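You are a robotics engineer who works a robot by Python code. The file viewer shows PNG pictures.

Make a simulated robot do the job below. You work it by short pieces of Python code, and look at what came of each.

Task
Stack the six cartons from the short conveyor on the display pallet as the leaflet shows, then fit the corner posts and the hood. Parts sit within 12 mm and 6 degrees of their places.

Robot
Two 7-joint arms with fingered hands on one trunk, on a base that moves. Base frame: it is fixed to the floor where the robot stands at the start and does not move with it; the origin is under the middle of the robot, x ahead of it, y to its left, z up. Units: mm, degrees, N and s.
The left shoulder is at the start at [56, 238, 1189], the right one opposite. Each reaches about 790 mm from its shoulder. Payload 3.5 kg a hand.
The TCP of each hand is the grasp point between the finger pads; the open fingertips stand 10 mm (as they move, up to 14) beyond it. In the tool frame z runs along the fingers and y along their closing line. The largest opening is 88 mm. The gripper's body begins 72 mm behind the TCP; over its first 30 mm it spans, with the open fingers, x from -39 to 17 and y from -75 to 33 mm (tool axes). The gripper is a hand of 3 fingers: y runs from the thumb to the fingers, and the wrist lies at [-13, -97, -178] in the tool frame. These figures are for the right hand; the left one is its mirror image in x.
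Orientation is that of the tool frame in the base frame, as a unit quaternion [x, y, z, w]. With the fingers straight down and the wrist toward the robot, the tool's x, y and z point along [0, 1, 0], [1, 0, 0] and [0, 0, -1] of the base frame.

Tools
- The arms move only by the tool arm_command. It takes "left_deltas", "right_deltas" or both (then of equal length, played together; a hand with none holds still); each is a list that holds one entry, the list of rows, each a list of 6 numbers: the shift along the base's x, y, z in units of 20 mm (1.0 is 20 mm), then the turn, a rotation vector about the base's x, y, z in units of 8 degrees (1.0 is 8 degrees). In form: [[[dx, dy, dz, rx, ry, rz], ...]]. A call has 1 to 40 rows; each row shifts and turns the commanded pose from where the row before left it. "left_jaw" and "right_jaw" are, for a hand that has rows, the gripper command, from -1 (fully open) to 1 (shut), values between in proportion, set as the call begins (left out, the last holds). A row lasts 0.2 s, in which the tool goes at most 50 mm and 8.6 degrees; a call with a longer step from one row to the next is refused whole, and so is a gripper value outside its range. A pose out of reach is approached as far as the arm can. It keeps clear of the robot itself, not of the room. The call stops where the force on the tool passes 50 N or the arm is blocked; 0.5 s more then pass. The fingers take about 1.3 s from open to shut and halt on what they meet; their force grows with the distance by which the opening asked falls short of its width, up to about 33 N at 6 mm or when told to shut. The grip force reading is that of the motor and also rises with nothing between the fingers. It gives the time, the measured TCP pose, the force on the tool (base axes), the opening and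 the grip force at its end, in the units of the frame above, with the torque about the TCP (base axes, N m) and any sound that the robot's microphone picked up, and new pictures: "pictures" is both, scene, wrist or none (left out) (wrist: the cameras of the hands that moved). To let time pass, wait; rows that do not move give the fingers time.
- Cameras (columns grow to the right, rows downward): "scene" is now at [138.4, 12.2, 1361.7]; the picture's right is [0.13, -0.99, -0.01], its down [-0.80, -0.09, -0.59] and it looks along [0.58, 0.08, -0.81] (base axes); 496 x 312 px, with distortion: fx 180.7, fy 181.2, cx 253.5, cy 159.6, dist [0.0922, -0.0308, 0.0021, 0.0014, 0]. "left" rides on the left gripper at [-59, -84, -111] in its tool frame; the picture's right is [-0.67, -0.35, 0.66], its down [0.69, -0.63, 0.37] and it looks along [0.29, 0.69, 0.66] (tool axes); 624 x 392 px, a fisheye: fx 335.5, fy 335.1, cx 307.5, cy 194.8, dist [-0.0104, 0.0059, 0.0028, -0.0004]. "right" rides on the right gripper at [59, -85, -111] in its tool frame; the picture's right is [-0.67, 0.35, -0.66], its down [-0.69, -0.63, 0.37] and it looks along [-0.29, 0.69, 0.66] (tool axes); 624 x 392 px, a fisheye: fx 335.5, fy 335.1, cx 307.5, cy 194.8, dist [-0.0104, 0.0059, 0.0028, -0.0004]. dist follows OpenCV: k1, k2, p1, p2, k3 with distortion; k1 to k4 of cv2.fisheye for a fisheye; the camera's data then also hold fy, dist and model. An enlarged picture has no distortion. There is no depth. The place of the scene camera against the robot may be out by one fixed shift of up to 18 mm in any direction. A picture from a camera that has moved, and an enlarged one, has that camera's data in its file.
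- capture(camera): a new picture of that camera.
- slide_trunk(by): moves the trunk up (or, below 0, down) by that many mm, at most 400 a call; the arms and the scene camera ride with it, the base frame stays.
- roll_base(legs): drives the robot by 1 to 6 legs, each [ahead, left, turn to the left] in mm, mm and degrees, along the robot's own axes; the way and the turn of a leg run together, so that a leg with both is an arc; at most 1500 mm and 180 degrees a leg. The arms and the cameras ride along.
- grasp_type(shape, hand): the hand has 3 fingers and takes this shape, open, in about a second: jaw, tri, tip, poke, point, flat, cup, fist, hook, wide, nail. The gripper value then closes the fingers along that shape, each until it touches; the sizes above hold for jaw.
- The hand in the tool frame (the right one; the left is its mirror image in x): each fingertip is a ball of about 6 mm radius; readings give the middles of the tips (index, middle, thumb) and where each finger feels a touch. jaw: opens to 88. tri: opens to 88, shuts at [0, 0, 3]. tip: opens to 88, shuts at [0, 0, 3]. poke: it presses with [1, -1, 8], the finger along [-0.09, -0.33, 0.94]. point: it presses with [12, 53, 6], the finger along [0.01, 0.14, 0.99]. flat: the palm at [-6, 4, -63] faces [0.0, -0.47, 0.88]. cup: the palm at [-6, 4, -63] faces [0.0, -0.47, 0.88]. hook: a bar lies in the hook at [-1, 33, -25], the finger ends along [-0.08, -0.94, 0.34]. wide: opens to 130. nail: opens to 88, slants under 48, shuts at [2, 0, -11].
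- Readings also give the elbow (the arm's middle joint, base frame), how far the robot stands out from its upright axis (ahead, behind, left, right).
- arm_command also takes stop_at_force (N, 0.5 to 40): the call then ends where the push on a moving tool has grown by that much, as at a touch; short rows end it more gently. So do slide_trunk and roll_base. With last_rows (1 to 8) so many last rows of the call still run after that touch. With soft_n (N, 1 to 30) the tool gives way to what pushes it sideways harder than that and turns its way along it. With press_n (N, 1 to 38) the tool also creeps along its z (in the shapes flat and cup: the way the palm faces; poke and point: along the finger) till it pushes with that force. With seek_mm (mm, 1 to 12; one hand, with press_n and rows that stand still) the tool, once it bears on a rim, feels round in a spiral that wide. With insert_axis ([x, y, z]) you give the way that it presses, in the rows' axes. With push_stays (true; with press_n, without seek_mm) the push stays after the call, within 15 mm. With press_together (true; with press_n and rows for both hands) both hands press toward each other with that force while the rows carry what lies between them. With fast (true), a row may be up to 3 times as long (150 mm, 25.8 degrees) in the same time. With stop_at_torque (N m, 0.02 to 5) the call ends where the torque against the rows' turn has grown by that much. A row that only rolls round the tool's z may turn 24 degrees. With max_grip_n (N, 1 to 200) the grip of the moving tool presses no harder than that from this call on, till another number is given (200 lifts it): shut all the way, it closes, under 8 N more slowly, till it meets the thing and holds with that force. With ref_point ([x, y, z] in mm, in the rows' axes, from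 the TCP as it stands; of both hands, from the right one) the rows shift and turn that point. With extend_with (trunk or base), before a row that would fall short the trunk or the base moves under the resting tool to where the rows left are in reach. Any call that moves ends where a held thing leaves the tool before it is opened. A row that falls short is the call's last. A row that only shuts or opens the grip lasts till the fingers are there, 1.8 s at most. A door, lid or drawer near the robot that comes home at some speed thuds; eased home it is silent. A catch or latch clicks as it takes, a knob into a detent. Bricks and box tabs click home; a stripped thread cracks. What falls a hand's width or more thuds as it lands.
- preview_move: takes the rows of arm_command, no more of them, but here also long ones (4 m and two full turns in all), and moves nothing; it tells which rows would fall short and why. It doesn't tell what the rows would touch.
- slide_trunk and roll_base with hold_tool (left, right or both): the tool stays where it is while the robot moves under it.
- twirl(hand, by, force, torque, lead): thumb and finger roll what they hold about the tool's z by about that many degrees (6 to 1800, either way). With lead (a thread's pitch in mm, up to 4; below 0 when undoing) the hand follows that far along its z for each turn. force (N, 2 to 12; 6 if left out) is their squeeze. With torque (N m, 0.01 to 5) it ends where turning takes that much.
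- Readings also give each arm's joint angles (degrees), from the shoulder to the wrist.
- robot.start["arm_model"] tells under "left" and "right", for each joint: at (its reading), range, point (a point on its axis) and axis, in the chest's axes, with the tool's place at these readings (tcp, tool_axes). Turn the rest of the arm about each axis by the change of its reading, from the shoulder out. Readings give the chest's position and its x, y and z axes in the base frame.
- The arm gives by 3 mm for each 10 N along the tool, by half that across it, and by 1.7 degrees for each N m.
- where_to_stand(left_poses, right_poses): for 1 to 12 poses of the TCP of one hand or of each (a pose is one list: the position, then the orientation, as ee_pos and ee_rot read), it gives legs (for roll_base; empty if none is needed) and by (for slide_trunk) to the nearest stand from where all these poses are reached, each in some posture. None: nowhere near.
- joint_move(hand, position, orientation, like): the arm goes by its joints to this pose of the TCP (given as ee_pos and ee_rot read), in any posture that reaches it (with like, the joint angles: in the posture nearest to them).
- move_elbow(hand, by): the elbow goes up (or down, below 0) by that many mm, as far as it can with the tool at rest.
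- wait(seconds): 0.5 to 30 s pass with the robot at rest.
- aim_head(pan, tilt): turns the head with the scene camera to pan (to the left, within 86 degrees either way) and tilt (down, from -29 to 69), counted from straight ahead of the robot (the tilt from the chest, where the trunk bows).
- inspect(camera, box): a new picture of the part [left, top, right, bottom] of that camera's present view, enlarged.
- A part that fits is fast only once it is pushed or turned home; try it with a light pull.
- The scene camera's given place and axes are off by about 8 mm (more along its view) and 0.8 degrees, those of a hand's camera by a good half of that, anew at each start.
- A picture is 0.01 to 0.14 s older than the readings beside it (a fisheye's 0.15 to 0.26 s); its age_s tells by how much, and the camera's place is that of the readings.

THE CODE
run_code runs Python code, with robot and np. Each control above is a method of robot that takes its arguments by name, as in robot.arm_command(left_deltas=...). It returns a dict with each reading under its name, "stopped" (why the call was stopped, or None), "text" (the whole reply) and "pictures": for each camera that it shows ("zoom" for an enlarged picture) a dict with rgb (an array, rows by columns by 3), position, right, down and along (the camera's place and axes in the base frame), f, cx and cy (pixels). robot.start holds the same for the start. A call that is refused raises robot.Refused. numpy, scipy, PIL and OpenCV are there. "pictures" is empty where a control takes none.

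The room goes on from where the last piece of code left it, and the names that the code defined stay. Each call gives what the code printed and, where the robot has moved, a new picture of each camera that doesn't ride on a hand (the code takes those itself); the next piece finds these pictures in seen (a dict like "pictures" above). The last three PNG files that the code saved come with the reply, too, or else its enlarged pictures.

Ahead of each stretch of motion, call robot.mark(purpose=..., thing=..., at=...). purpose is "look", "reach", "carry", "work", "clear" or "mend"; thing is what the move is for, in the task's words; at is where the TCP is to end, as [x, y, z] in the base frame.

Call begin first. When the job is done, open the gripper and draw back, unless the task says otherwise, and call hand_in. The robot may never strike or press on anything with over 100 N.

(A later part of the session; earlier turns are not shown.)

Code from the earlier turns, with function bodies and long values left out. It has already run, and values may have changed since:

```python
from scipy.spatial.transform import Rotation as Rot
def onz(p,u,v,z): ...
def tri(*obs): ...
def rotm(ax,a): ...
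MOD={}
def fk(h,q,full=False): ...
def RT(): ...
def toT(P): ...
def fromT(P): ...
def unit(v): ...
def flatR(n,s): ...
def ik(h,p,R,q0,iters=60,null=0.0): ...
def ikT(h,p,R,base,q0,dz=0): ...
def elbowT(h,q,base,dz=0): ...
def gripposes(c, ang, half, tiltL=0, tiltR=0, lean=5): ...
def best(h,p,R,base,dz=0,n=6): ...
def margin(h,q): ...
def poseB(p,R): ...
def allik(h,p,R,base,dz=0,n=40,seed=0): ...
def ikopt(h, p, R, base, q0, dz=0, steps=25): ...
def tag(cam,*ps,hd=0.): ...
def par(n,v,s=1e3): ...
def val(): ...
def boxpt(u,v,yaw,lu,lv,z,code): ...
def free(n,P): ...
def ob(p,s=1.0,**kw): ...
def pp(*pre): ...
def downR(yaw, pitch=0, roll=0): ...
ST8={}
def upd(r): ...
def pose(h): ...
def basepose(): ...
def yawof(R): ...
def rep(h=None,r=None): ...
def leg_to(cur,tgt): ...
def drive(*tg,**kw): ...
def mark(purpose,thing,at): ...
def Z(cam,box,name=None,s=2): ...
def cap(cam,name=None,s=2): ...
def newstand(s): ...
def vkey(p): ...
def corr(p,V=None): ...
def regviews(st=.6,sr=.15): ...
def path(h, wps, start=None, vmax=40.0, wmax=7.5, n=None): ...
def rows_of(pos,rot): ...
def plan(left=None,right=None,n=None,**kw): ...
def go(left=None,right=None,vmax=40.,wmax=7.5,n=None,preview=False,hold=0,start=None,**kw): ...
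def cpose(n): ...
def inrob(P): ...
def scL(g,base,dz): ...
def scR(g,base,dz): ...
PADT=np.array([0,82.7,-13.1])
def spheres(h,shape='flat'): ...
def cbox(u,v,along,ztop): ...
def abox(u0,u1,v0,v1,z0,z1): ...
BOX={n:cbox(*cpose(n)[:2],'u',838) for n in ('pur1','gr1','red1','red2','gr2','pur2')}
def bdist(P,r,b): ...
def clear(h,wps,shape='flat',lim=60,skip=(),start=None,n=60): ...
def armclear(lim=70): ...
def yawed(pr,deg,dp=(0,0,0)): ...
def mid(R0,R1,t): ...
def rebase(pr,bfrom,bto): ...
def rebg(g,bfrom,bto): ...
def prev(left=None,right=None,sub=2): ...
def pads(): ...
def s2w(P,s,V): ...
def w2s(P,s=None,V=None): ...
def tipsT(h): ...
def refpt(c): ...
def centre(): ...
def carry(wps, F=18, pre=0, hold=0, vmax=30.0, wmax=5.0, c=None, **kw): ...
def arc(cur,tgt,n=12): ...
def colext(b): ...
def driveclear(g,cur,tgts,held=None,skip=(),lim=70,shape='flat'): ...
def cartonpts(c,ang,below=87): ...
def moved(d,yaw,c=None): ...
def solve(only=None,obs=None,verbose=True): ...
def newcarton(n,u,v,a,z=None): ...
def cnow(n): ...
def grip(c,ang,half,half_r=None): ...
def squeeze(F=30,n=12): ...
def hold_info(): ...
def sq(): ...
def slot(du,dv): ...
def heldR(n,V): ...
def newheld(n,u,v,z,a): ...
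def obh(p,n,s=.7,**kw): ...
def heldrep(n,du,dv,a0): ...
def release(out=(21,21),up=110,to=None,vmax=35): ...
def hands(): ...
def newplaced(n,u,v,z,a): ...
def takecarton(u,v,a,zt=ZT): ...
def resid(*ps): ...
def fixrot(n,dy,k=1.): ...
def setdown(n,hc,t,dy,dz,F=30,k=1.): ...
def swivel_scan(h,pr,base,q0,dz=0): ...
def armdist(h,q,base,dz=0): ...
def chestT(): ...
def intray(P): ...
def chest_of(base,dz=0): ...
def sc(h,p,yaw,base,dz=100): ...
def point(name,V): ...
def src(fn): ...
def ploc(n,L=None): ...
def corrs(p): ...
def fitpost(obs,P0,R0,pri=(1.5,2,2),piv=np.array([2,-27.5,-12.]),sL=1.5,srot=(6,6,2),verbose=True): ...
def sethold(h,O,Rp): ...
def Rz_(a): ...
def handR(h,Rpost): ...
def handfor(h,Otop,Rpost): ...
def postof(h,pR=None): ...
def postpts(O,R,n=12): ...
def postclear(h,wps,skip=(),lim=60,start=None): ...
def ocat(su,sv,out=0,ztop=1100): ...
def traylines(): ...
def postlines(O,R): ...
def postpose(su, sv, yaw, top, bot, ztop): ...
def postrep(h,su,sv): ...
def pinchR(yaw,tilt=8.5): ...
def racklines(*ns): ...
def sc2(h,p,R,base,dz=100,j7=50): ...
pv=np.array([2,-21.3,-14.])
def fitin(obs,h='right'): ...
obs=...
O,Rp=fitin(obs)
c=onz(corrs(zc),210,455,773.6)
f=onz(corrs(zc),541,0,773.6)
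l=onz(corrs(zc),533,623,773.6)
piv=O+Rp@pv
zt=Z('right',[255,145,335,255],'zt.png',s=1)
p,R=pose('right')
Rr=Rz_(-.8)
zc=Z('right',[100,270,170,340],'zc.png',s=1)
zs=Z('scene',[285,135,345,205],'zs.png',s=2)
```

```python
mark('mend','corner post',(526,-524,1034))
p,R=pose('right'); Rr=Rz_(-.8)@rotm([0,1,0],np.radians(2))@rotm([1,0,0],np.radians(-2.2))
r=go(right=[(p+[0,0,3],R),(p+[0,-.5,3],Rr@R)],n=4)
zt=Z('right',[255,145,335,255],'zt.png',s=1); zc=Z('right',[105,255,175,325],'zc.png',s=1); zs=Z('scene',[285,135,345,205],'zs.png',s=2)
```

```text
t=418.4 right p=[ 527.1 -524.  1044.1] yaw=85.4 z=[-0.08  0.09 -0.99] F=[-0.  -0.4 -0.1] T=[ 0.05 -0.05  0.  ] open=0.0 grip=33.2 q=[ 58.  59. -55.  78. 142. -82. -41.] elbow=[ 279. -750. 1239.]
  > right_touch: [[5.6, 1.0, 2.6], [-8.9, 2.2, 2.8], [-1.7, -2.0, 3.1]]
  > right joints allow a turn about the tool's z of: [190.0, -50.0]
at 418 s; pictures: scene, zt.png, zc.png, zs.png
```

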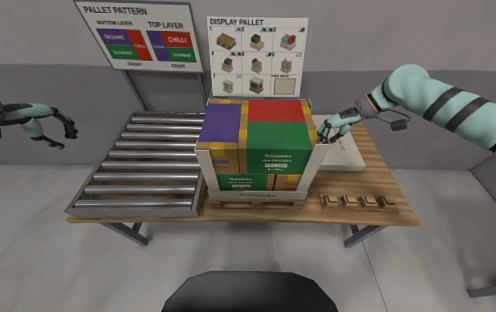

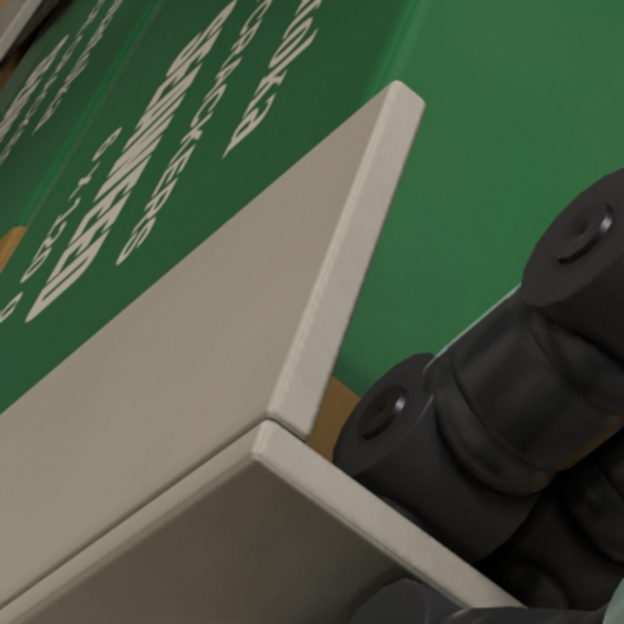

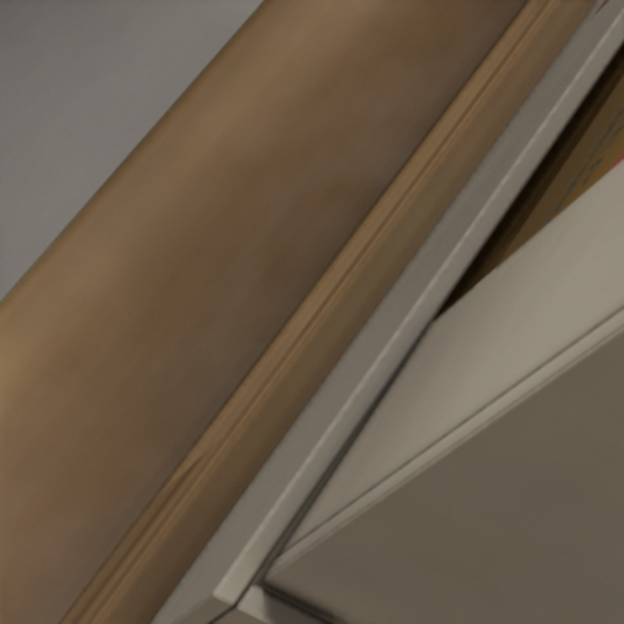

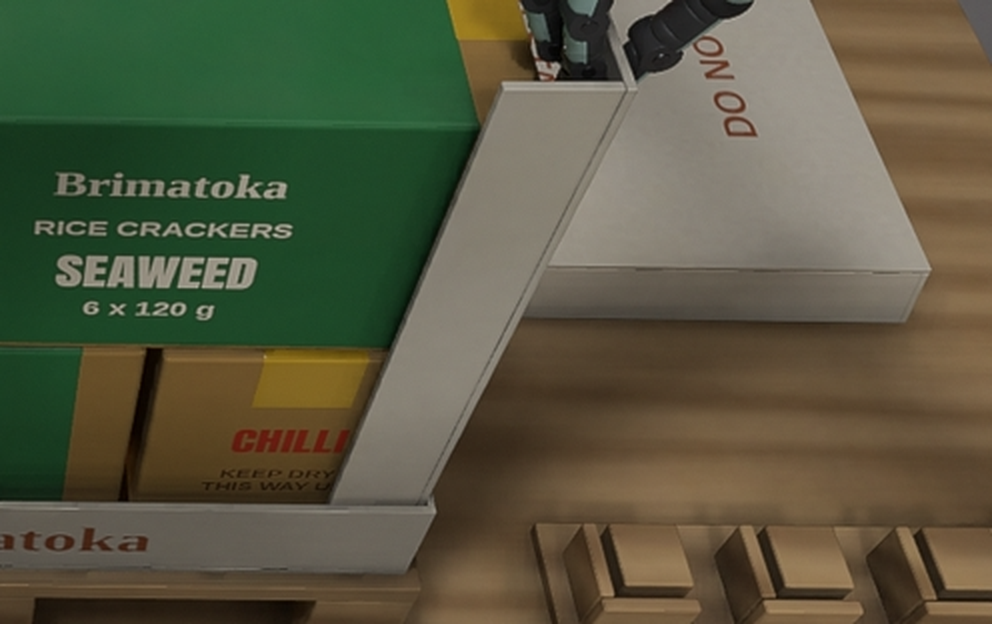

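```python
p,R=pose('right'); Rr=Rz_(-1.)@rotm([0,1,0],np.radians(.8))@rotm([1,0,0],np.radians(-.8))
r=go(right=[(p+[0,0,-2],Rr@R),(p+[0,0,-10],Rr@R)],vmax=3,wmax=1,stop_at_force=4,hold=2)
zc=Z('right',[105,275,175,345],'zc.png',s=1); zs=Z('scene',[285,135,345,205],'zs.png',s=2)
```

```text
t=420.4 right p=[ 524.8 -524.5 1034.7] yaw=84.2 z=[-0.1   0.07 -0.99] F=[ 0.4 -0.3 -1.3] T=[ 0.01 -0.04  0.  ] open=0.0 grip=33.4 q=[ 58.  58. -56.  78. 141. -82. -40.] elbow=[ 276. -747. 1238.]
  > right_touch: [[4.9, 2.3, 2.6], [-8.0, 3.2, 2.8], [0.1, -1.7, 2.7]]
  > right joints allow a turn about the tool's z of: [190.0, -50.0]
at 421 s; pictures: scene, zc.png, zs.png
```

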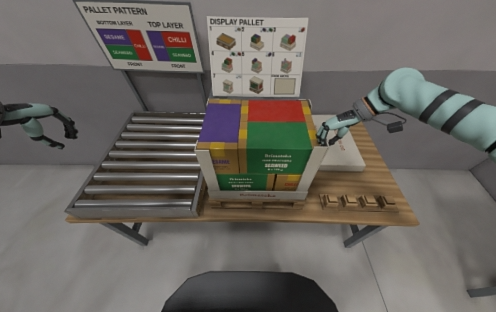

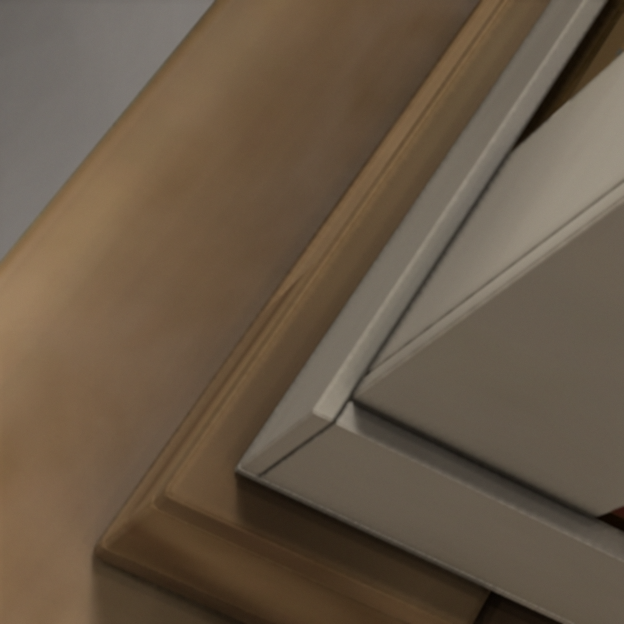

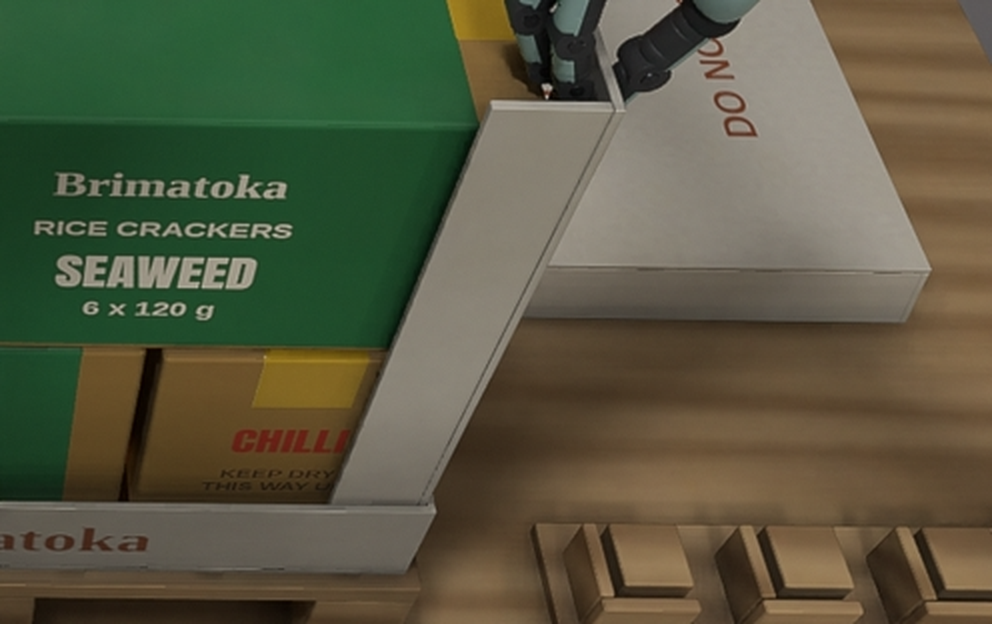

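```python
p,R=pose('right'); mark('clear','corner post',p+[0,-10,60])
r=go(right=[(p+[0,0,4],R)],n=3,right_jaw=0.4)
pr=cap('right','r.png'); zs=Z('scene',[275,115,345,185],'zs.png',s=2)
```

```text
t=421.8 right p=[ 526.4 -523.6 1037.6] yaw=84.1 z=[-0.1   0.07 -0.99] F=[ 0.5 -0.3  0.5] T=[ 0.01 -0.03  0.02] open=18.5 grip=0.0 q=[ 58.  58. -56.  78. 141. -82. -39.] elbow=[ 279. -744. 1237.]
  > right joints allow a turn about the tool's z of: [190.0, -50.0]
at 422 s; pictures: scene, r.png, zs.png
```

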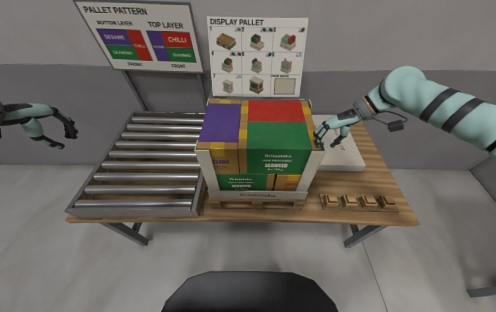

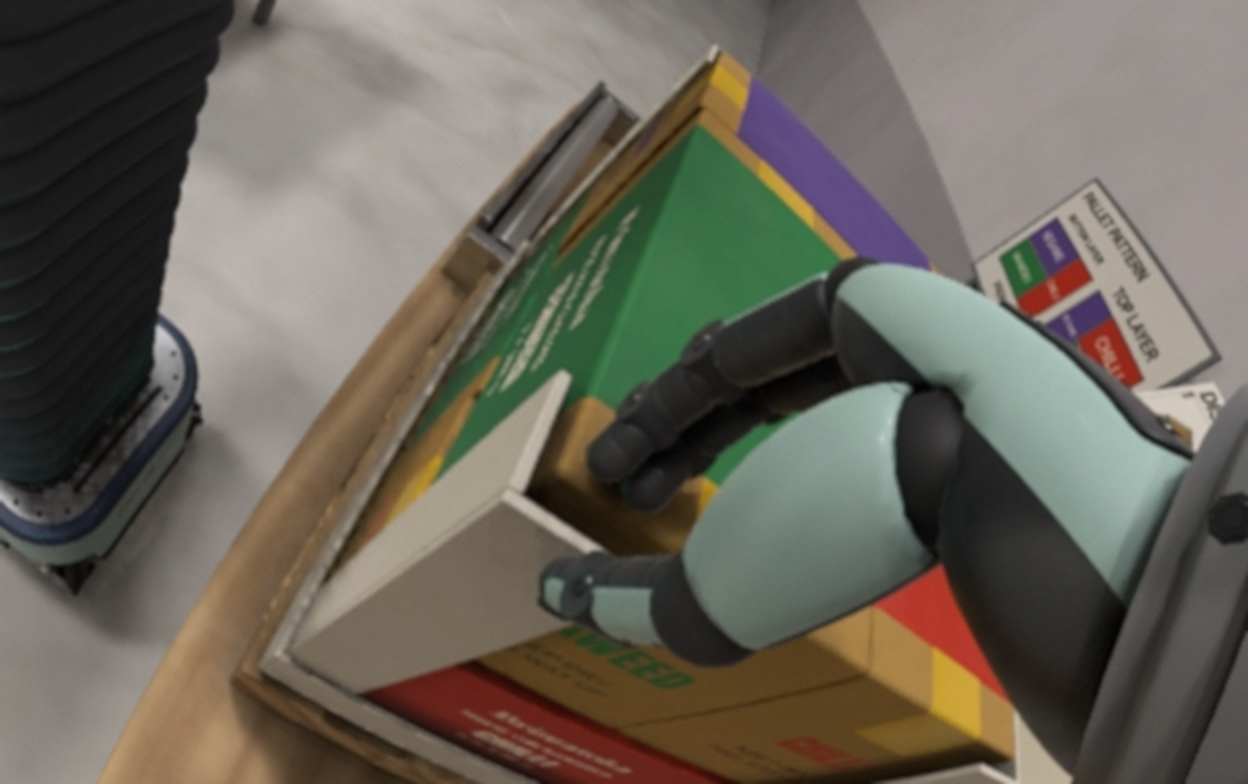

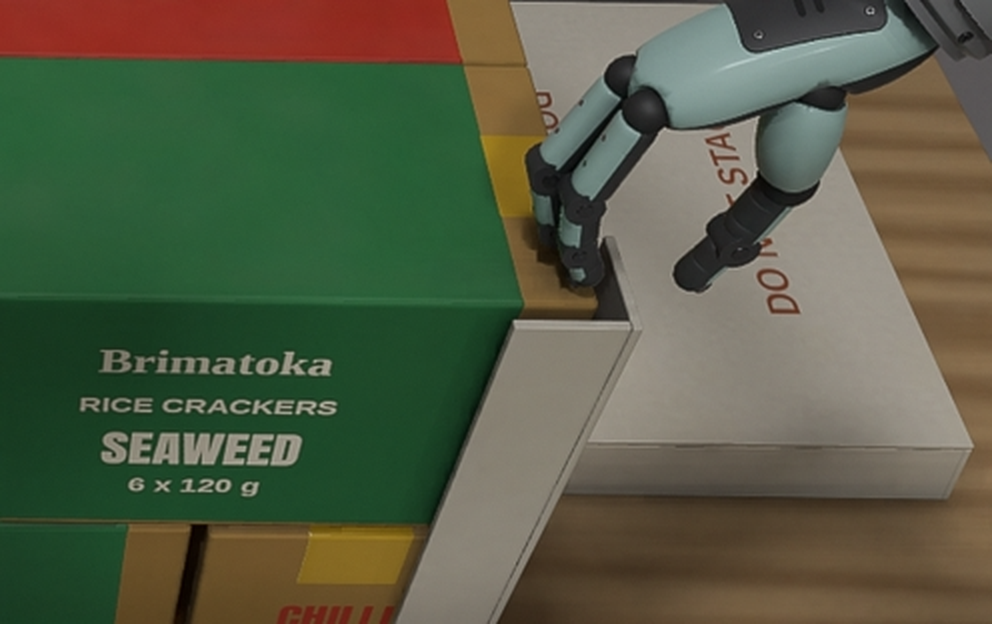

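```python
print('OC top',tri((corrs(pr),502,492),(corrs(zs),641,332)),'seat',ocat(-1,-1).round(1))
BOX['pFR']=abox(503,550,-527,-478,715,1028)
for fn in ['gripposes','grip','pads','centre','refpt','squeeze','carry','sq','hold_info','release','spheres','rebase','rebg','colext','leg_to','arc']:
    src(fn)
print(PADT)
```

```text
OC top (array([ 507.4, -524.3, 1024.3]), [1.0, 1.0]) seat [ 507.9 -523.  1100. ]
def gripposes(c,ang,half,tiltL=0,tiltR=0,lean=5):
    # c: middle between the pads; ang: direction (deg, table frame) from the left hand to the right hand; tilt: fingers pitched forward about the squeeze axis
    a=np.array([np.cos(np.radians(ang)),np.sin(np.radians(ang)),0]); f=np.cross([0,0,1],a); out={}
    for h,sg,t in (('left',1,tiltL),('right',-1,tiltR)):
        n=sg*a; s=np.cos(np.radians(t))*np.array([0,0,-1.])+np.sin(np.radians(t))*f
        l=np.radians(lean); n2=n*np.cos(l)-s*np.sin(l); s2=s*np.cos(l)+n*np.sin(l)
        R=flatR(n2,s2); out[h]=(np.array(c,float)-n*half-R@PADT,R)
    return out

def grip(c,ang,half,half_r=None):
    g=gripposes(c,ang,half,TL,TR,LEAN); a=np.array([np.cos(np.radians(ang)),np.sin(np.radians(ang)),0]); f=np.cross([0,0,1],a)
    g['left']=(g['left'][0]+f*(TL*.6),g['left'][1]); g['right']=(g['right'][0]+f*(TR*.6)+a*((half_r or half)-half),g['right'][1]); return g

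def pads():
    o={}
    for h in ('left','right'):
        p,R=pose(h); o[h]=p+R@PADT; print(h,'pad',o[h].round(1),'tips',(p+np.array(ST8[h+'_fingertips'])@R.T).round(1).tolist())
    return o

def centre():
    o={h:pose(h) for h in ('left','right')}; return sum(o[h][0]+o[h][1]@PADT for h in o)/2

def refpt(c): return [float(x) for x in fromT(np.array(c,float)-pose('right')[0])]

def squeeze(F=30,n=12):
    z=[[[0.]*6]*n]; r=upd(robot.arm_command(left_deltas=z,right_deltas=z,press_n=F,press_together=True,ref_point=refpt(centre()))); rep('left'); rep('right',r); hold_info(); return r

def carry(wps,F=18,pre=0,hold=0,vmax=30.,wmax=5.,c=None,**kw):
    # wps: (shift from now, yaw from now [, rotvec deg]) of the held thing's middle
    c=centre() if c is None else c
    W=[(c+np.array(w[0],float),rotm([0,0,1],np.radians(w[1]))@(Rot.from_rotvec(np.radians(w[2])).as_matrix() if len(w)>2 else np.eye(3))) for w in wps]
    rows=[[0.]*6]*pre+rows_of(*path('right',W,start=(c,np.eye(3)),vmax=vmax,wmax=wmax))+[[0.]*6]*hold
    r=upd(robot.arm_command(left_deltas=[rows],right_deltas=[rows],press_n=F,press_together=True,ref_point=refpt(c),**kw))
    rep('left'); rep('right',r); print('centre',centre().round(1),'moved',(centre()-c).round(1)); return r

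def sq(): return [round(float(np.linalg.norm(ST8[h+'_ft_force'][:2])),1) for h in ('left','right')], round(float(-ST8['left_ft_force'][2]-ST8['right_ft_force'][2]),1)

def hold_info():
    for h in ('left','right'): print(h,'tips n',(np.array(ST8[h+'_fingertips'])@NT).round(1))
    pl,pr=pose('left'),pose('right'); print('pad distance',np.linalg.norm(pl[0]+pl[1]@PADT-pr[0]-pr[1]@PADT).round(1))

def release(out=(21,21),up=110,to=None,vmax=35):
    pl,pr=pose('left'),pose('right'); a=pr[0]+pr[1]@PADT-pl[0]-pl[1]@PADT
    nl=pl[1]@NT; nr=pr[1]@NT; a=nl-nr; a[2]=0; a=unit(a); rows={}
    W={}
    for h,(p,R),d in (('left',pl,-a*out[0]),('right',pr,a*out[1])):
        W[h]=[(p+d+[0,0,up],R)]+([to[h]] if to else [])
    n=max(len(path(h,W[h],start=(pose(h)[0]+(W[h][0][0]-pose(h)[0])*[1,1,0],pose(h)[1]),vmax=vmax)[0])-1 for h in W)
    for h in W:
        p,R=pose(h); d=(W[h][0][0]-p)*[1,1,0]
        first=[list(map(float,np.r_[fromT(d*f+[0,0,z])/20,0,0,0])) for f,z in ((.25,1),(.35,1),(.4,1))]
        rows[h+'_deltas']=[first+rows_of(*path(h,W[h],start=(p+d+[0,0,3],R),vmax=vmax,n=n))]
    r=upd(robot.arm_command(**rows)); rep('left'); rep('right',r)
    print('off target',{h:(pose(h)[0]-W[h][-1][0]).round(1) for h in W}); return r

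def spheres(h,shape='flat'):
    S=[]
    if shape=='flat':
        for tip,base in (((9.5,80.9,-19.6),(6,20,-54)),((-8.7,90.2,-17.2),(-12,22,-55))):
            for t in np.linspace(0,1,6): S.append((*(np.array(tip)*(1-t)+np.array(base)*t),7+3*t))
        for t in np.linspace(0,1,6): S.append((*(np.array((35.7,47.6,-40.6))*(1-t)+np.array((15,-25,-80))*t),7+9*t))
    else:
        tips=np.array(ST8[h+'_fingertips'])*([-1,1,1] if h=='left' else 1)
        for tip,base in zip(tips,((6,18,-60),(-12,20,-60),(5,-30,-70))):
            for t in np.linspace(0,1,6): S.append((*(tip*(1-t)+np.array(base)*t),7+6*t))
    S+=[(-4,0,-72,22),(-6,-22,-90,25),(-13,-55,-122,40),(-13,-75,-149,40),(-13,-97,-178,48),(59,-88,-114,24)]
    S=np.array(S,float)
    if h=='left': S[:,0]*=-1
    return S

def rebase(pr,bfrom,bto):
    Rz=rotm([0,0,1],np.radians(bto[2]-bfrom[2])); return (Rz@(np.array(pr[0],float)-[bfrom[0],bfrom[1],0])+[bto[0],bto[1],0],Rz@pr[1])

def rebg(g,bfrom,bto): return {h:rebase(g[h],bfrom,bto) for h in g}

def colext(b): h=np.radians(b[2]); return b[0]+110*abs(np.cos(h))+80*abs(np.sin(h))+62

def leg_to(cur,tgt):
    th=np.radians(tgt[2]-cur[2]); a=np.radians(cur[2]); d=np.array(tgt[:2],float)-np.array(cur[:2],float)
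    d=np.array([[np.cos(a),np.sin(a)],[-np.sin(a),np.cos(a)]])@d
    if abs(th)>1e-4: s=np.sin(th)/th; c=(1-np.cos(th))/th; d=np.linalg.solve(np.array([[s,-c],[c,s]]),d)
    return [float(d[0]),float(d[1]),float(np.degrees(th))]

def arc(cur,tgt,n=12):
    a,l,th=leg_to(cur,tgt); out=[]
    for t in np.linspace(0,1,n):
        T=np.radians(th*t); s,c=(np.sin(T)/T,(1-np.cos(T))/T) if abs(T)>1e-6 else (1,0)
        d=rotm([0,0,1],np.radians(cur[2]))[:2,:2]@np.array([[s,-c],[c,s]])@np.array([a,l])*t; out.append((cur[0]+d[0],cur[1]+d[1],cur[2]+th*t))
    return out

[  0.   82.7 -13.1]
at 422 s; pictures: none, as the robot has not moved
```

```python
def elbowT(h,q,base,dz):
    c,Rc=chest_of(base,dz); pts=c+fk(h,np.array(q),True)[2]@Rc.T; return pts[3],pts[5]
print({h:MOD[h]['rng'].tolist() for h in MOD})
def tryg(g,base,dz,q0s=([20,20,-10,80,60,-100,60],[20,20,-10,80,20,-90,110],[20,30,-20,80,120,-90,20])):
    for h in g:
        best=None
        for q0 in q0s:
            q,e=ikopt(h,g[h][0],g[h][1],base,q0,dz,steps=15)
            m=min(margin(h,q),q[3]-15) if e<1 else -e
            if best is None or m>best[0]: best=(m,q)
        el,wr=elbowT(h,best[1],base,dz); print('   ',h,round(best[0]),best[1].round(0),'elbow',el.round(0),'wrist',wr.round(0))
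for tilt in (35,50):
  for dz in (0,-100):
    print('pick tilt',tilt,'dz',dz); tryg(gripposes((826,-748,645),0,211,tilt,tilt,2),(780,-1290,90),dz)
  for dz in (100,0):
    print('place tilt',tilt,'dz',dz); tryg(gripposes((643,-321,1075),-90,211,tilt,tilt,2),(100,-321,0),dz)
```

```text
{'left': [[-66.0, 170.0], [-23.0, 147.0], [-147.0, 147.0], [2.0, 144.0], [-164.0, 164.0], [-164.0, 164.0], [-172.0, 172.0]], 'right': [[-66.0, 170.0], [-23.0, 147.0], [-147.0, 147.0], [2.0, 144.0], [-164.0, 164.0], [-164.0, 164.0], [-172.0, 172.0]]}
pick tilt 35 dz 0
    left 52 [ 22.  29. -37.  77.  57. -38. 114.] elbow [  420. -1131.   928.] wrist [ 546. -892.  829.]
    right 59 [ 24.  43. -44.  74.  80. -29.  97.] elbow [ 1199. -1126.   968.] wrist [1106. -892.  829.]
pick tilt 35 dz -100
    left 41 [ 17.  26. -20. 103.  56. -67. 126.] elbow [  422. -1151.   810.] wrist [ 546. -892.  829.]
    right 44 [ 16.  43. -20. 100.  71. -56. 117.] elbow [ 1214. -1157.   856.] wrist [1106. -892.  829.]
place tilt 35 dz 100
    left 20 [ 35.  50. -19. 113.  89. -88. 152.] elbow [ 296.  124. 1140.] wrist [ 499.  -41. 1259.]
    right 20 [ 34.  50. -19. 113.  89. -88. 152.] elbow [ 296. -766. 1141.] wrist [ 499. -601. 1259.]
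place tilt 35 dz 0
    left 23 [ 112.   87. -101.  120.  107.  -40.  149.] elbow [ 300.  158. 1315.] wrist [ 499.  -41. 1259.]
    right 23 [ 111.   87. -101.  120.  107.  -40.  149.] elbow [ 299. -800. 1315.] wrist [ 499. -601. 1259.]
pick tilt 50 dz 0
    left 49 [ 16.  26. -36.  74.  45. -17. 101.] elbow [  429. -1166.   912.] wrist [ 546. -935.  785.]
    right 57 [ 16.  38. -39.  72.  94. -12.  58.] elbow [ 1184. -1164.   941.] wrist [1106. -935.  786.]
pick tilt 50 dz -100
    left 41 [ 10.  27. -23. 103.  41. -43. 115.] elbow [  417. -1191.   805.] wrist [ 546. -935.  785.]
    right 44 [  9.  43. -22. 100.  59. -32. 103.] elbow [ 1214. -1194.   849.] wrist [1106. -935.  785.]
place tilt 50 dz 100
    left 23 [ 20.  30.  -4. 121.  71. -90. 135.] elbow [ 246.   61. 1048.] wrist [ 456.  -41. 1216.]
    right 23 [ 20.  30.  -4. 121.  71. -90. 135.] elbow [ 246. -703. 1048.] wrist [ 456. -601. 1215.]
place tilt 50 dz 0
    left 15 [  35.   38.    1.  129.   88. -108.  156.] elbow [321.  85. 996.] wrist [ 456.  -41. 1215.]
    right 15 [  35.   38.    1.  129.   88. -108.  156.] elbow [ 320. -727.  996.] wrist [ 456. -601. 1215.]
at 422 s; pictures: none, as the robot has not moved
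```

```python
PADJ={'right':np.array([-2,49.5,2.5]),'left':np.array([2,49.5,2.5])}   # middle between the two fingertip centres, jaw open
def hookposes(c,ang,half,tilt=30,roll=22,halfR=None,rollR=None):
    a=np.array([np.cos(np.radians(ang)),np.sin(np.radians(ang)),0]); f=np.cross([0,0,1],a); out={}
    for h,sg in (('left',1),('right',-1)):
        n=sg*a; s=np.cos(np.radians(tilt))*np.array([0,0,-1.])+np.sin(np.radians(tilt))*f; l=np.radians(rollR if (rollR and h=='right') else roll)
        z=s*np.cos(l)+n*np.sin(l); y=-n*np.cos(l)+s*np.sin(l); R=np.c_[np.cross(y,z),y,z]
        out[h]=(np.array(c,float)-n*(halfR if (halfR and h=='right') else half)-R@PADJ[h],R)
    return out
Q0=([20,20,-10,80,60,-100,120],[20,20,-10,80,20,-90,110],[20,60,-50,80,100,-60,110])
for tilt in (25,40):
  for base,dz in (((700,-1300,90),-100),((680,-1300,80),-100),((760,-1300,90),0),((700,-1300,80),0)):
    print('pick tilt',tilt,base,dz); tryg(hookposes((936,-748,648),0,217,tilt,24),base,dz,Q0)
  for base,dz in (((100,-321,0),100),((40,-321,0),100),((40,-321,0),200)):
    print('place tilt',tilt,base,dz); tryg(hookposes((643,-321,1070),-90,217,tilt,24),base,dz,Q0)
```

```text
pick tilt 25 (700, -1300, 90) -100
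    left 5 [  45.  -18.  -23.   58.    6. -102.  166.] elbow [  590. -1068.   855.] wrist [ 779. -852.  847.]
    right 52 [ 21.  29.   5.  86.  41. -89. 120.] elbow [ 1080. -1139.   827.] wrist [1093. -853.  847.]
pick tilt 25 (680, -1300, 80) -100
    left 6 [  38.  -17.  -14.   69.    0. -106.  165.] elbow [  593. -1071.   835.] wrist [ 779. -852.  847.]
    right 52 [ 34.  30. -11.  74.  43. -82. 120.] elbow [ 1082. -1140.   853.] wrist [1093. -853.  847.]
pick tilt 25 (760, -1300, 90) 0
    left 10 [ 45. -13. -23.  33.  -1. -72. 161.] elbow [  628. -1065.   967.] wrist [ 779. -852.  847.]
    right 46 [ 24.  23. -10.  64.  26. -66. 123.] elbow [ 1104. -1128.   927.] wrist [1093. -853.  847.]
pick tilt 25 (700, -1300, 80) 0
    left 8 [ 43. -15.  -9.  36. -12. -76. 164.] elbow [  611. -1056.   961.] wrist [ 779. -852.  847.]
    right 26 [ 41.  25. -28.  41.  37. -52. 114.] elbow [ 1064. -1110.   972.] wrist [1093. -853.  847.]
place tilt 25 (100, -321, 0) 100
    left 13 [  42.  -10.    9.  102.   32. -149.  145.] elbow [ 329. -157. 1072.] wrist [ 539. -164. 1269.]
    right 13 [  42.  -10.    9.  102.   32. -149.  145.] elbow [ 329. -485. 1072.] wrist [ 538. -478. 1269.]
place tilt 25 (40, -321, 0) 100
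    left 21 [  50.   -2.    7.   85.   33. -137.  145.] elbow [ 307. -126. 1103.] wrist [ 539. -164. 1269.]
    right 21 [  50.   -2.    7.   85.   33. -137.  145.] elbow [ 307. -516. 1103.] wrist [ 538. -478. 1269.]
place tilt 25 (40, -321, 0) 200
    left 28 [  41.    5.   -6.   71.   30. -111.  143.] elbow [ 273.  -87. 1190.] wrist [ 539. -164. 1269.]
    right 28 [  41.    5.   -7.   71.   30. -111.  143.] elbow [ 273. -557. 1191.] wrist [ 538. -478. 1269.]
pick tilt 40 (700, -1300, 90) -100
    left 4 [ 34. -18. -28.  64. -16. -88. 168.] elbow [  585. -1111.   829.] wrist [ 779. -900.  813.]
    right 52 [ 12.  29.   4.  91.  30. -65. 118.] elbow [ 1083. -1188.   816.] wrist [1093. -900.  813.]
pick tilt 40 (680, -1300, 80) -100
    left 5 [ 28. -18. -20.  73. -20. -90. 166.] elbow [  584. -1111.   816.] wrist [ 779. -900.  813.]
    right 52 [ 25.  29.  -8.  81.  31. -62. 116.] elbow [ 1077. -1187.   830.] wrist [1093. -900.  813.]
pick tilt 40 (760, -1300, 90) 0
    left 5 [ 33. -18. -15.  41. -35. -59. 166.] elbow [  635. -1115.   937.] wrist [ 779. -900.  813.]
    right 42 [ 15.  19.  -5.  68.  10. -46. 121.] elbow [ 1091. -1172.   906.] wrist [1093. -900.  813.]
pick tilt 40 (700, -1300, 80) 0
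    left -4 [ 32. -20.  -4.  43. -42. -62. 169.] elbow [  613. -1103.   937.] wrist [ 775. -900.  815.]
    right 34 [ 30.  22. -18.  49.  18. -35. 114.] elbow [ 1060. -1157.   938.] wrist [1093. -900.  813.]
place tilt 40 (100, -321, 0) 100
    left 23 [  31.   -0.   -5.  112.   28. -130.  146.] elbow [ 294. -103. 1035.] wrist [ 491. -164. 1235.]
    right 23 [  31.   -0.   -5.  112.   28. -130.  146.] elbow [ 294. -539. 1035.] wrist [ 491. -478. 1235.]
place tilt 40 (40, -321, 0) 100
    left 26 [  39.    3.   -4.   98.   26. -120.  144.] elbow [ 272.  -93. 1063.] wrist [ 491. -164. 1235.]
    right 26 [  39.    3.   -4.   98.   26. -120.  144.] elbow [ 272. -549. 1063.] wrist [ 491. -478. 1235.]
place tilt 40 (40, -321, 0) 200
    left 29 [ 31.   6. -11.  83.  17. -95. 142.] elbow [ 231.  -73. 1152.] wrist [ 491. -164. 1235.]
    right 29 [ 31.   6. -11.  83.  17. -95. 142.] elbow [ 231. -569. 1152.] wrist [ 491. -478. 1235.]
at 422 s; pictures: none, as the robot has not moved
```

```python
for rl in (40,50):
 for tilt in (30,):
  for base,dz in (((720,-1300,90),-100),((700,-1300,80),-100),((760,-1300,90),0),((720,-1290,85),-50)):
    print('pick rollL',rl,'tilt',tilt,base,dz); tryg(hookposes((936,-748,648),0,217,tilt,rl,rollR=25),base,dz,Q0)
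  for base,dz in (((40,-280,0),100),((40,-280,0),200),((40,-280,0),0)):
    print('place rollL',rl,'tilt',tilt,base,dz); tryg(hookposes((643,-321,1070),-90,217,tilt,rl,rollR=25),base,dz,Q0)
```

```text
pick rollL 40 tilt 30 (720, -1300, 90) -100
    left 17 [ 32.  -6. -26.  81.  16. -91. 154.] elbow [  544. -1102.   812.] wrist [ 715. -873.  844.]
    right 51 [ 18.  28.   3.  91.  37. -83. 121.] elbow [ 1096. -1157.   819.] wrist [1097. -870.  838.]
pick rollL 40 tilt 30 (700, -1300, 80) -100
    left 17 [ 26.  -6. -19.  89.  13. -94. 154.] elbow [  543. -1099.   798.] wrist [ 715. -873.  844.]
    right 52 [ 30.  29. -10.  79.  38. -78. 120.] elbow [ 1094. -1157.   839.] wrist [1097. -870.  838.]
pick rollL 40 tilt 30 (760, -1300, 90) 0
    left 21 [ 32.  -2. -29.  58.  12. -64. 148.] elbow [  561. -1103.   922.] wrist [ 715. -873.  844.]
    right 46 [ 21.  23. -10.  66.  23. -59. 122.] elbow [ 1107. -1145.   921.] wrist [1097. -870.  838.]
pick rollL 40 tilt 30 (720, -1290, 85) -50
    left 18 [ 26.  -5. -24.  77.  10. -81. 152.] elbow [  544. -1104.   854.] wrist [ 715. -873.  844.]
    right 50 [ 22.  27.  -8.  76.  32. -69. 119.] elbow [ 1095. -1155.   876.] wrist [1097. -870.  838.]
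place rollL 40 tilt 30 (40, -280, 0) 100
    left 25 [  46.    2.    4.   92.   50. -131.  147.] elbow [ 296.  -60. 1087.] wrist [ 518. -100. 1266.]
    right 27 [  45.    4.    6.   92.   36. -132.  141.] elbow [ 295. -510. 1085.] wrist [ 521. -482. 1260.]
place rollL 40 tilt 30 (40, -280, 0) 200
    left 33 [  36.   10.  -10.   79.   44. -102.  139.] elbow [ 258.  -17. 1176.] wrist [ 518. -100. 1266.]
    right 33 [  36.   10.   -6.   78.   30. -105.  138.] elbow [ 255. -546. 1173.] wrist [ 521. -482. 1260.]
place rollL 40 tilt 30 (40, -280, 0) 0
    left 10 [ 136.   52. -135.   99.  116.  -42.  162.] elbow [ 314.   49. 1402.] wrist [ 518. -100. 1266.]
    right 13 [  65.  -10.   27.   98.   24. -148.  130.] elbow [ 346. -425. 1039.] wrist [ 521. -482. 1260.]
pick rollL 50 tilt 30 (720, -1300, 90) -100
    left 23 [ 31.   0. -27.  86.  27. -84. 148.] elbow [  508. -1103.   805.] wrist [ 675. -871.  840.]
    right 51 [ 18.  28.   3.  91.  37. -83. 121.] elbow [ 1096. -1157.   819.] wrist [1097. -870.  838.]
pick rollL 50 tilt 30 (700, -1300, 80) -100
    left 23 [ 23.   0. -19.  94.  24. -88. 148.] elbow [  509. -1101.   792.] wrist [ 675. -871.  840.]
    right 52 [ 30.  29. -10.  79.  38. -78. 120.] elbow [ 1094. -1157.   839.] wrist [1097. -870.  838.]
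pick rollL 50 tilt 30 (760, -1300, 90) 0
    left 28 [ 31.   5. -33.  62.  26. -56. 140.] elbow [  524. -1103.   918.] wrist [ 675. -871.  840.]
    right 46 [ 21.  23. -10.  66.  23. -59. 122.] elbow [ 1107. -1145.   921.] wrist [1097. -870.  838.]
pick rollL 50 tilt 30 (720, -1290, 85) -50
    left 25 [ 24.   2. -25.  81.  22. -73. 145.] elbow [  506. -1104.   848.] wrist [ 675. -871.  840.]
    right 50 [ 22.  27.  -8.  76.  32. -69. 119.] elbow [ 1095. -1155.   876.] wrist [1097. -870.  838.]
place rollL 50 tilt 30 (40, -280, 0) 100
    left 25 [  44.   10.    4.   92.   65. -127.  147.] elbow [ 296.  -20. 1087.] wrist [ 520.  -60. 1262.]
    right 27 [  45.    4.    6.   92.   36. -132.  141.] elbow [ 295. -510. 1085.] wrist [ 521. -482. 1260.]
place rollL 50 tilt 30 (40, -280, 0) 200
    left 36 [ 36.  19. -14.  79.  59. -94. 136.] elbow [ 257.   28. 1185.] wrist [ 520.  -60. 1262.]
    right 33 [  36.   10.   -6.   78.   30. -105.  138.] elbow [ 255. -546. 1173.] wrist [ 521. -482. 1260.]
place rollL 50 tilt 30 (40, -280, 0) 0
    left 19 [ 125.   64. -121.  100.  115.  -42.  153.] elbow [ 310.  108. 1364.] wrist [ 520.  -60. 1262.]
    right 13 [  65.  -10.   27.   98.   24. -148.  130.] elbow [ 346. -425. 1039.] wrist [ 521. -482. 1260.]
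at 422 s; pictures: none, as the robot has not moved
```

```python
BOX['bench']=abox(-900,290,-2400,-1640,0,1300); BOX['wall']=abox(1185,1400,-3000,2000,0,2500)
def armpts(h):
    c=toT(ST8['chest position']); Rc=RT().T@np.array(ST8['chest axes']).T; pts=c+fk(h,np.array(ST8[h+'_joint angles']),True)[2]@Rc.T
    return np.r_[np.linspace(pts[1],pts[3],8),np.linspace(pts[3],pts[5],8)]
def drivearms(tgts,lim=120,extra=None):
    cur=basepose(); bs=[]; c0=cur
    for t in tgts: bs+=arc(c0,t); c0=t
    for h in ('left','right'):
        A=armpts(h); P=np.array([[rebase((x,np.eye(3)),cur,b)[0] for x in A] for b in bs])
        print(h,'arm',{k:round(float(bdist(P,52,bx))) for k,bx in BOX.items() if bdist(P,52,bx)<lim})
    F=np.array([[a,b,z] for a in (-235,235) for b in (-200,200) for z in (100,)],float)
    P=np.array([F@Rz_(b[2]).T+[b[0],b[1],0] for b in bs]); print('foot to bench',round(float(bdist(P,0,BOX['bench']))),'to table legs',round(float(bdist(P,0,abox(480,1165,-1010,-960,0,600)))))
    C=np.array([[b[0],b[1],610] for b in bs]); print('axis to table',round(float(bdist(C[:,None],0,BOX['table']))))
print({k:v for k,v in ST8.items() if 'stand' in k or 'trunk' in k})
p,R=pose('right'); WR=[(p+[-5,-15,40],R),(np.array([505,-570,1110.]),downR(45))]
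T1=[(50,-800,25),(150,-1290,85)]
driveclear({'left':pose('left'),'right':WR[-1]},basepose(),T1,shape='jaw'); drivearms(T1)
print([np.round(b) for b in arc(basepose(),T1[0],5)+arc(T1[0],T1[1],5)])
```

```text
{'trunk travel left (down, up)': [-364.0, 90.0], 'stands out': [571.0, 246.0, 605.0, 511.0]}
left {}
right {}
column reaches u 301
left arm {}
right arm {}
foot to bench 106 to table legs 127
axis to table 380
[array([  33., -305.,   -0.]), array([  17., -429.,    6.]), array([  14., -554.,   12.]), array([  25., -678.,   19.]), array([  50., -800.,   25.]), array([  50., -800.,   25.]), array([  25., -928.,   40.]), array([   34., -1058.,    55.]), array([   77., -1182.,    70.]), array([  150., -1290.,    85.])]
at 422 s; pictures: none, as the robot has not moved
```

```python
r=go(right=WR,vmax=30,wmax=7.5,right_jaw=-1)
zs=Z('scene',[185,85,335,185],'zs.png',s=2)
mark('reach','hood',(1110,-748,665))
r=drive(*T1); STAND=21; newstand(STAND); rep(); ps=cap('scene','s.png')
```

```text
t=424.3 right p=[ 503.8 -570.3 1110.6] yaw=45.0 z=[ 0.01 -0.   -1.  ] F=[ 0.6 -0.2  0.3] T=[-0.01  0.04 -0.01] open=83.0 grip=0.1 q=[ 59.  82. -58. 108. 111. -56.   8.] elbow=[ 203. -809. 1312.]
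  > right joints allow a turn about the tool's z of: [110.0, -80.0]
base [  142.6 -1278.6    83.9] None
t=430.4 left p=[-243.1 -827.2 1125.1] yaw=74.2 z=[-0.01  0.   -1.  ] F=[ 0.4  0.3 -0.4] T=[-0.03 -0.02  0.01] open=20.7 grip=0.2 q=[  0.  80.  11. 114.  99. -78.  35.] elbow=[ -386. -1179.  1245.]
t=430.4 right p=[ 464.2 -839.  1111.6] yaw=129.1 z=[ 0.    0.01 -1.  ] F=[ 0.7  0.3 -0.2] T=[-0.02  0.01  0.02] open=83.0 grip=0.1 q=[ 59.  82. -58. 108. 111. -56.   8.] elbow=[  667. -1164.  1314.]
at 430 s; pictures: scene, zs.png, s.png
```

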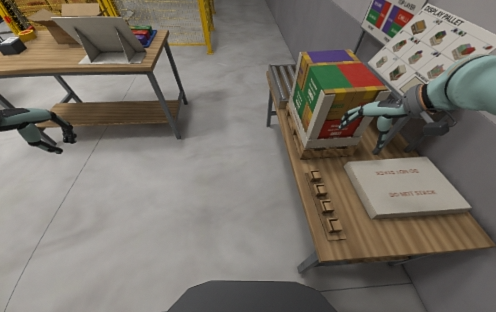

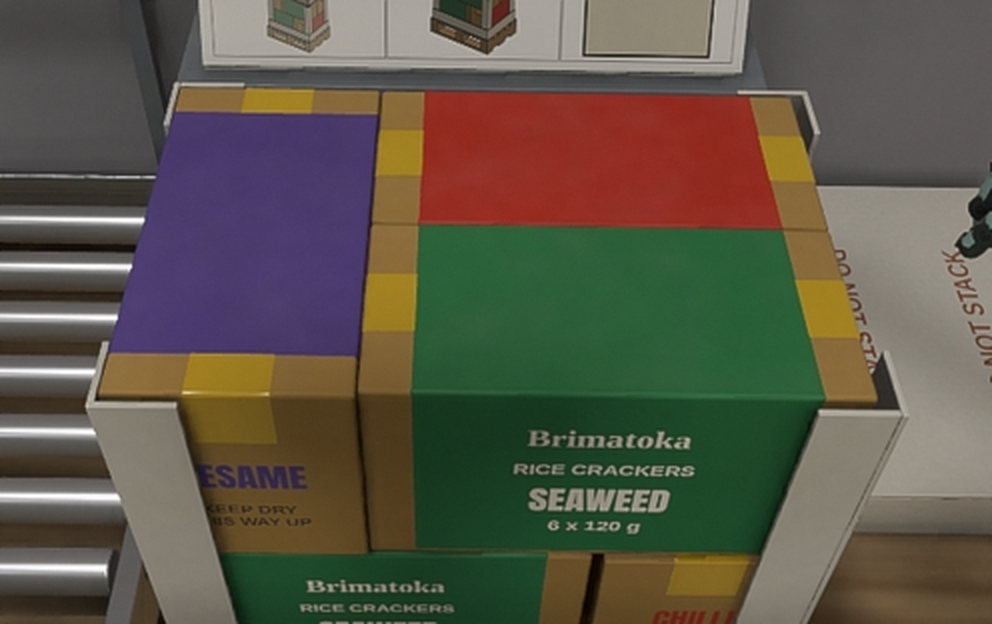

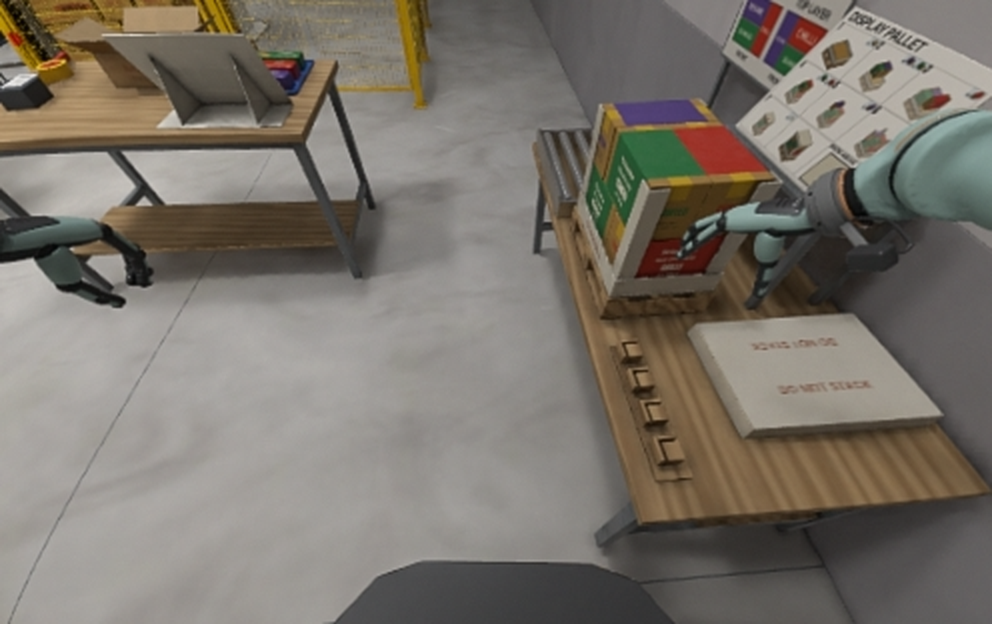

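```python
zh=Z('scene',[335,140,485,235],'zh.png',s=2); zw=Z('scene',[370,235,496,312],'zw.png',s=2); zf=Z('scene',[250,0,330,80],'zf.png',s=2)
print('other bench leg',onz(corrs(ps),357,275,0).round(0),onz(corrs(ps),372,207,0).round(0))
```

```text
other bench leg [-523.  361.    0.] [-521.  990.    0.]
at 430 s; pictures: zh.png, zw.png, zf.png
```

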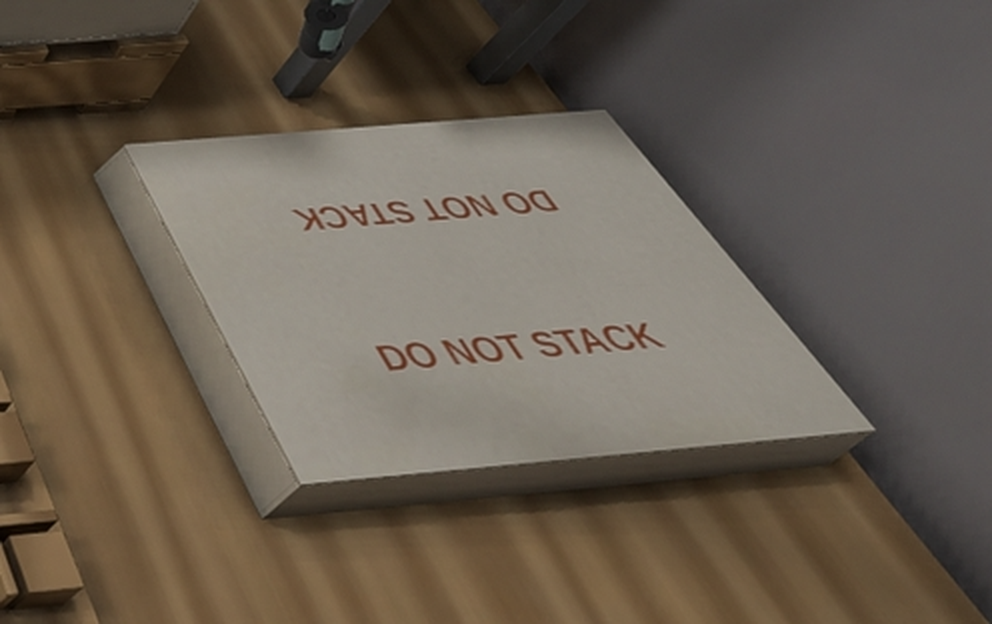

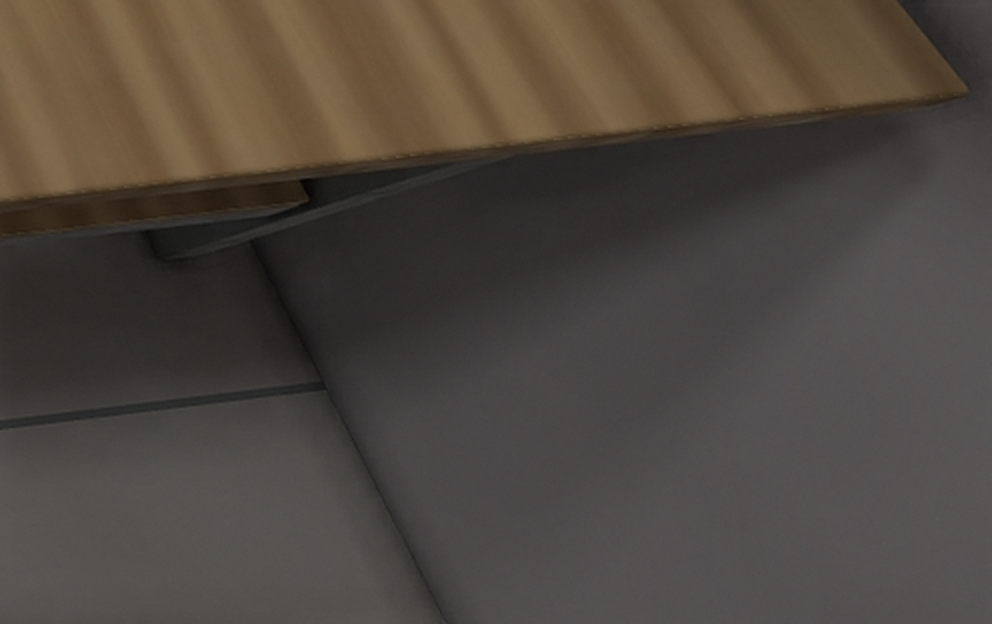

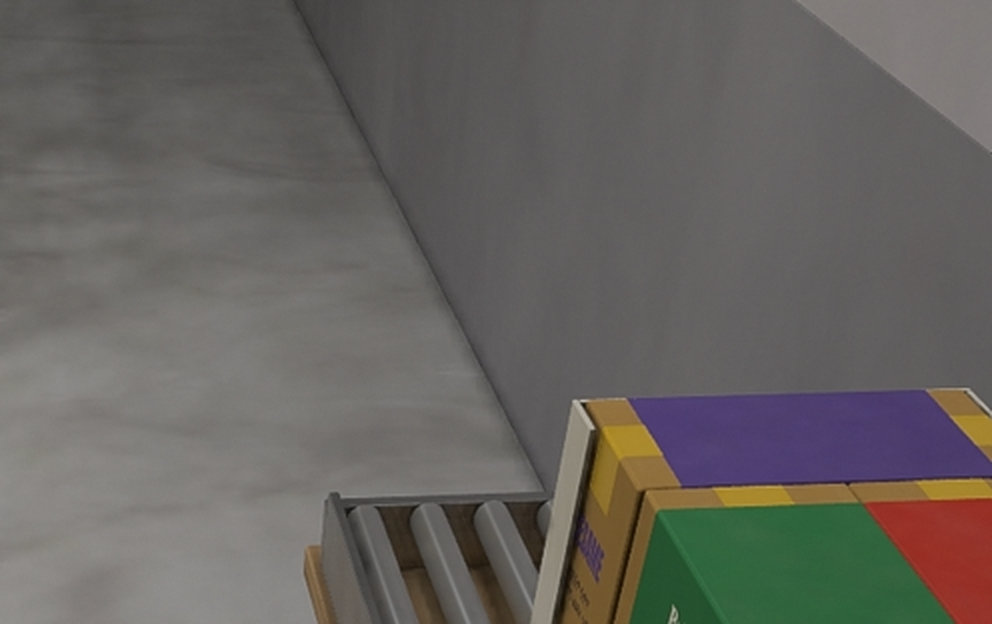

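```python
for n,uv in (('FL',(126,145)),('BL',(605,110)),('BR',(875,429)),('FR',(300,484))): print(n,onz(corrs(zh),*uv,666.4).round(1))
for n,uv in (('FLb',(95,176)),('FRb',(263,519))): print(n,onz(corrs(zh),*uv,621).round(1))
print('wall',[onz(corrs(zw),*uv,0).round(0) for uv in ((254,243),(327,387),(447,622))],[onz(corrs(zf),*uv,0).round(0) for uv in ((543,490),(400,205))])
print('table corner',onz(corrs(zw),969,91,621).round(1),'leg foot',onz(corrs(zw),165,261,0).round(0))
pp('hood','flare')
```

```text
FL [ 728.1 -603.9  666.4]
BL [1146.5 -602.4  666.4]
BR [1147.2 -889.2  666.4]
FR [ 726.8 -891.3  666.4]
FLb [ 721.5 -601.4  621. ]
FRb [ 721.6 -897.6  621. ]
wall [array([ 1198., -1004.,     0.]), array([ 1197., -1110.,    -0.]), array([ 1198., -1262.,     0.])] [array([1182., 1974.,    0.]), array([1184., 3691.,    0.])]
table corner [ 1171.  -1037.5   621. ] leg foot [ 1113. -1010.     0.]
hoodu=934.1±1.2, hoodv=-747.1±1.2, hooda=0.3±0.1, hoodL=416.0±1.1, hoodW=285.9±0.7, hoodz=669.4±1.1, flare=4.6±0.2
at 430 s; pictures: none, as the robot has not moved
```

```python
BOX['wall']=abox(1196,1400,-3000,2000,0,2500); BOX['table']=abox(430,1171,-1037,518,590,621); BOX['bench2']=abox(-2200,-480,300,1050,0,1200)
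S=(720,-1305,85); TILT=30; RL=48; RR=25
gpre=rebg(hookposes((936,-748,735),0,235,TILT,RL,halfR=185,rollR=RR),S,basepose())
r=upd(robot.slide_trunk(by=-200)); rep(); print(r['stopped'],toT(ST8['chest position']).round(0),ST8['stands out'])
W={h:[(pose(h)[0]*.5+gpre[h][0]*.5+[0,0,20],mid(pose(h)[1],gpre[h][1],.5)),gpre[h]] for h in gpre}
for h in W: print(h,gpre[h][0].round(0),np.degrees(Rot.from_matrix(gpre[h][1]@pose(h)[1].T).as_rotvec()).round(0)); clear(h,W[h],shape='jaw')
prev(left=W['left'],right=W['right'],sub=4)
```

```text
t=433.4 left p=[-242.8 -827.8  926.8] yaw=74.4 z=[-0.01 -0.   -1.  ] F=[-0.7  1.2  0.1] T=[-0.01  0.   -0.04] open=20.7 grip=0.1 q=[-23.  82.  43. 123. 103. -74.  34.] elbow=[ -388. -1183.  1064.]
t=433.4 right p=[ 463.7 -838.5  913.1] yaw=129.1 z=[ 0.    0.01 -1.  ] F=[0.2 0.7 0. ] T=[0.   0.   0.01] open=83.0 grip=0.0 q=[ 52.  95. -38. 122. 110. -56.  13.] elbow=[  685. -1151.  1116.]
None [  149. -1241.  1083.] [527.0, 258.0, 603.0, 595.0]
left [ 165. -739.  769.] [-22. -56.  84.]
left clearance {}
right [ 510. -738.  756.] [ -11.   46. -118.]
right clearance {'rack': 51}
every row is in reach
at 433 s; pictures: scene
```

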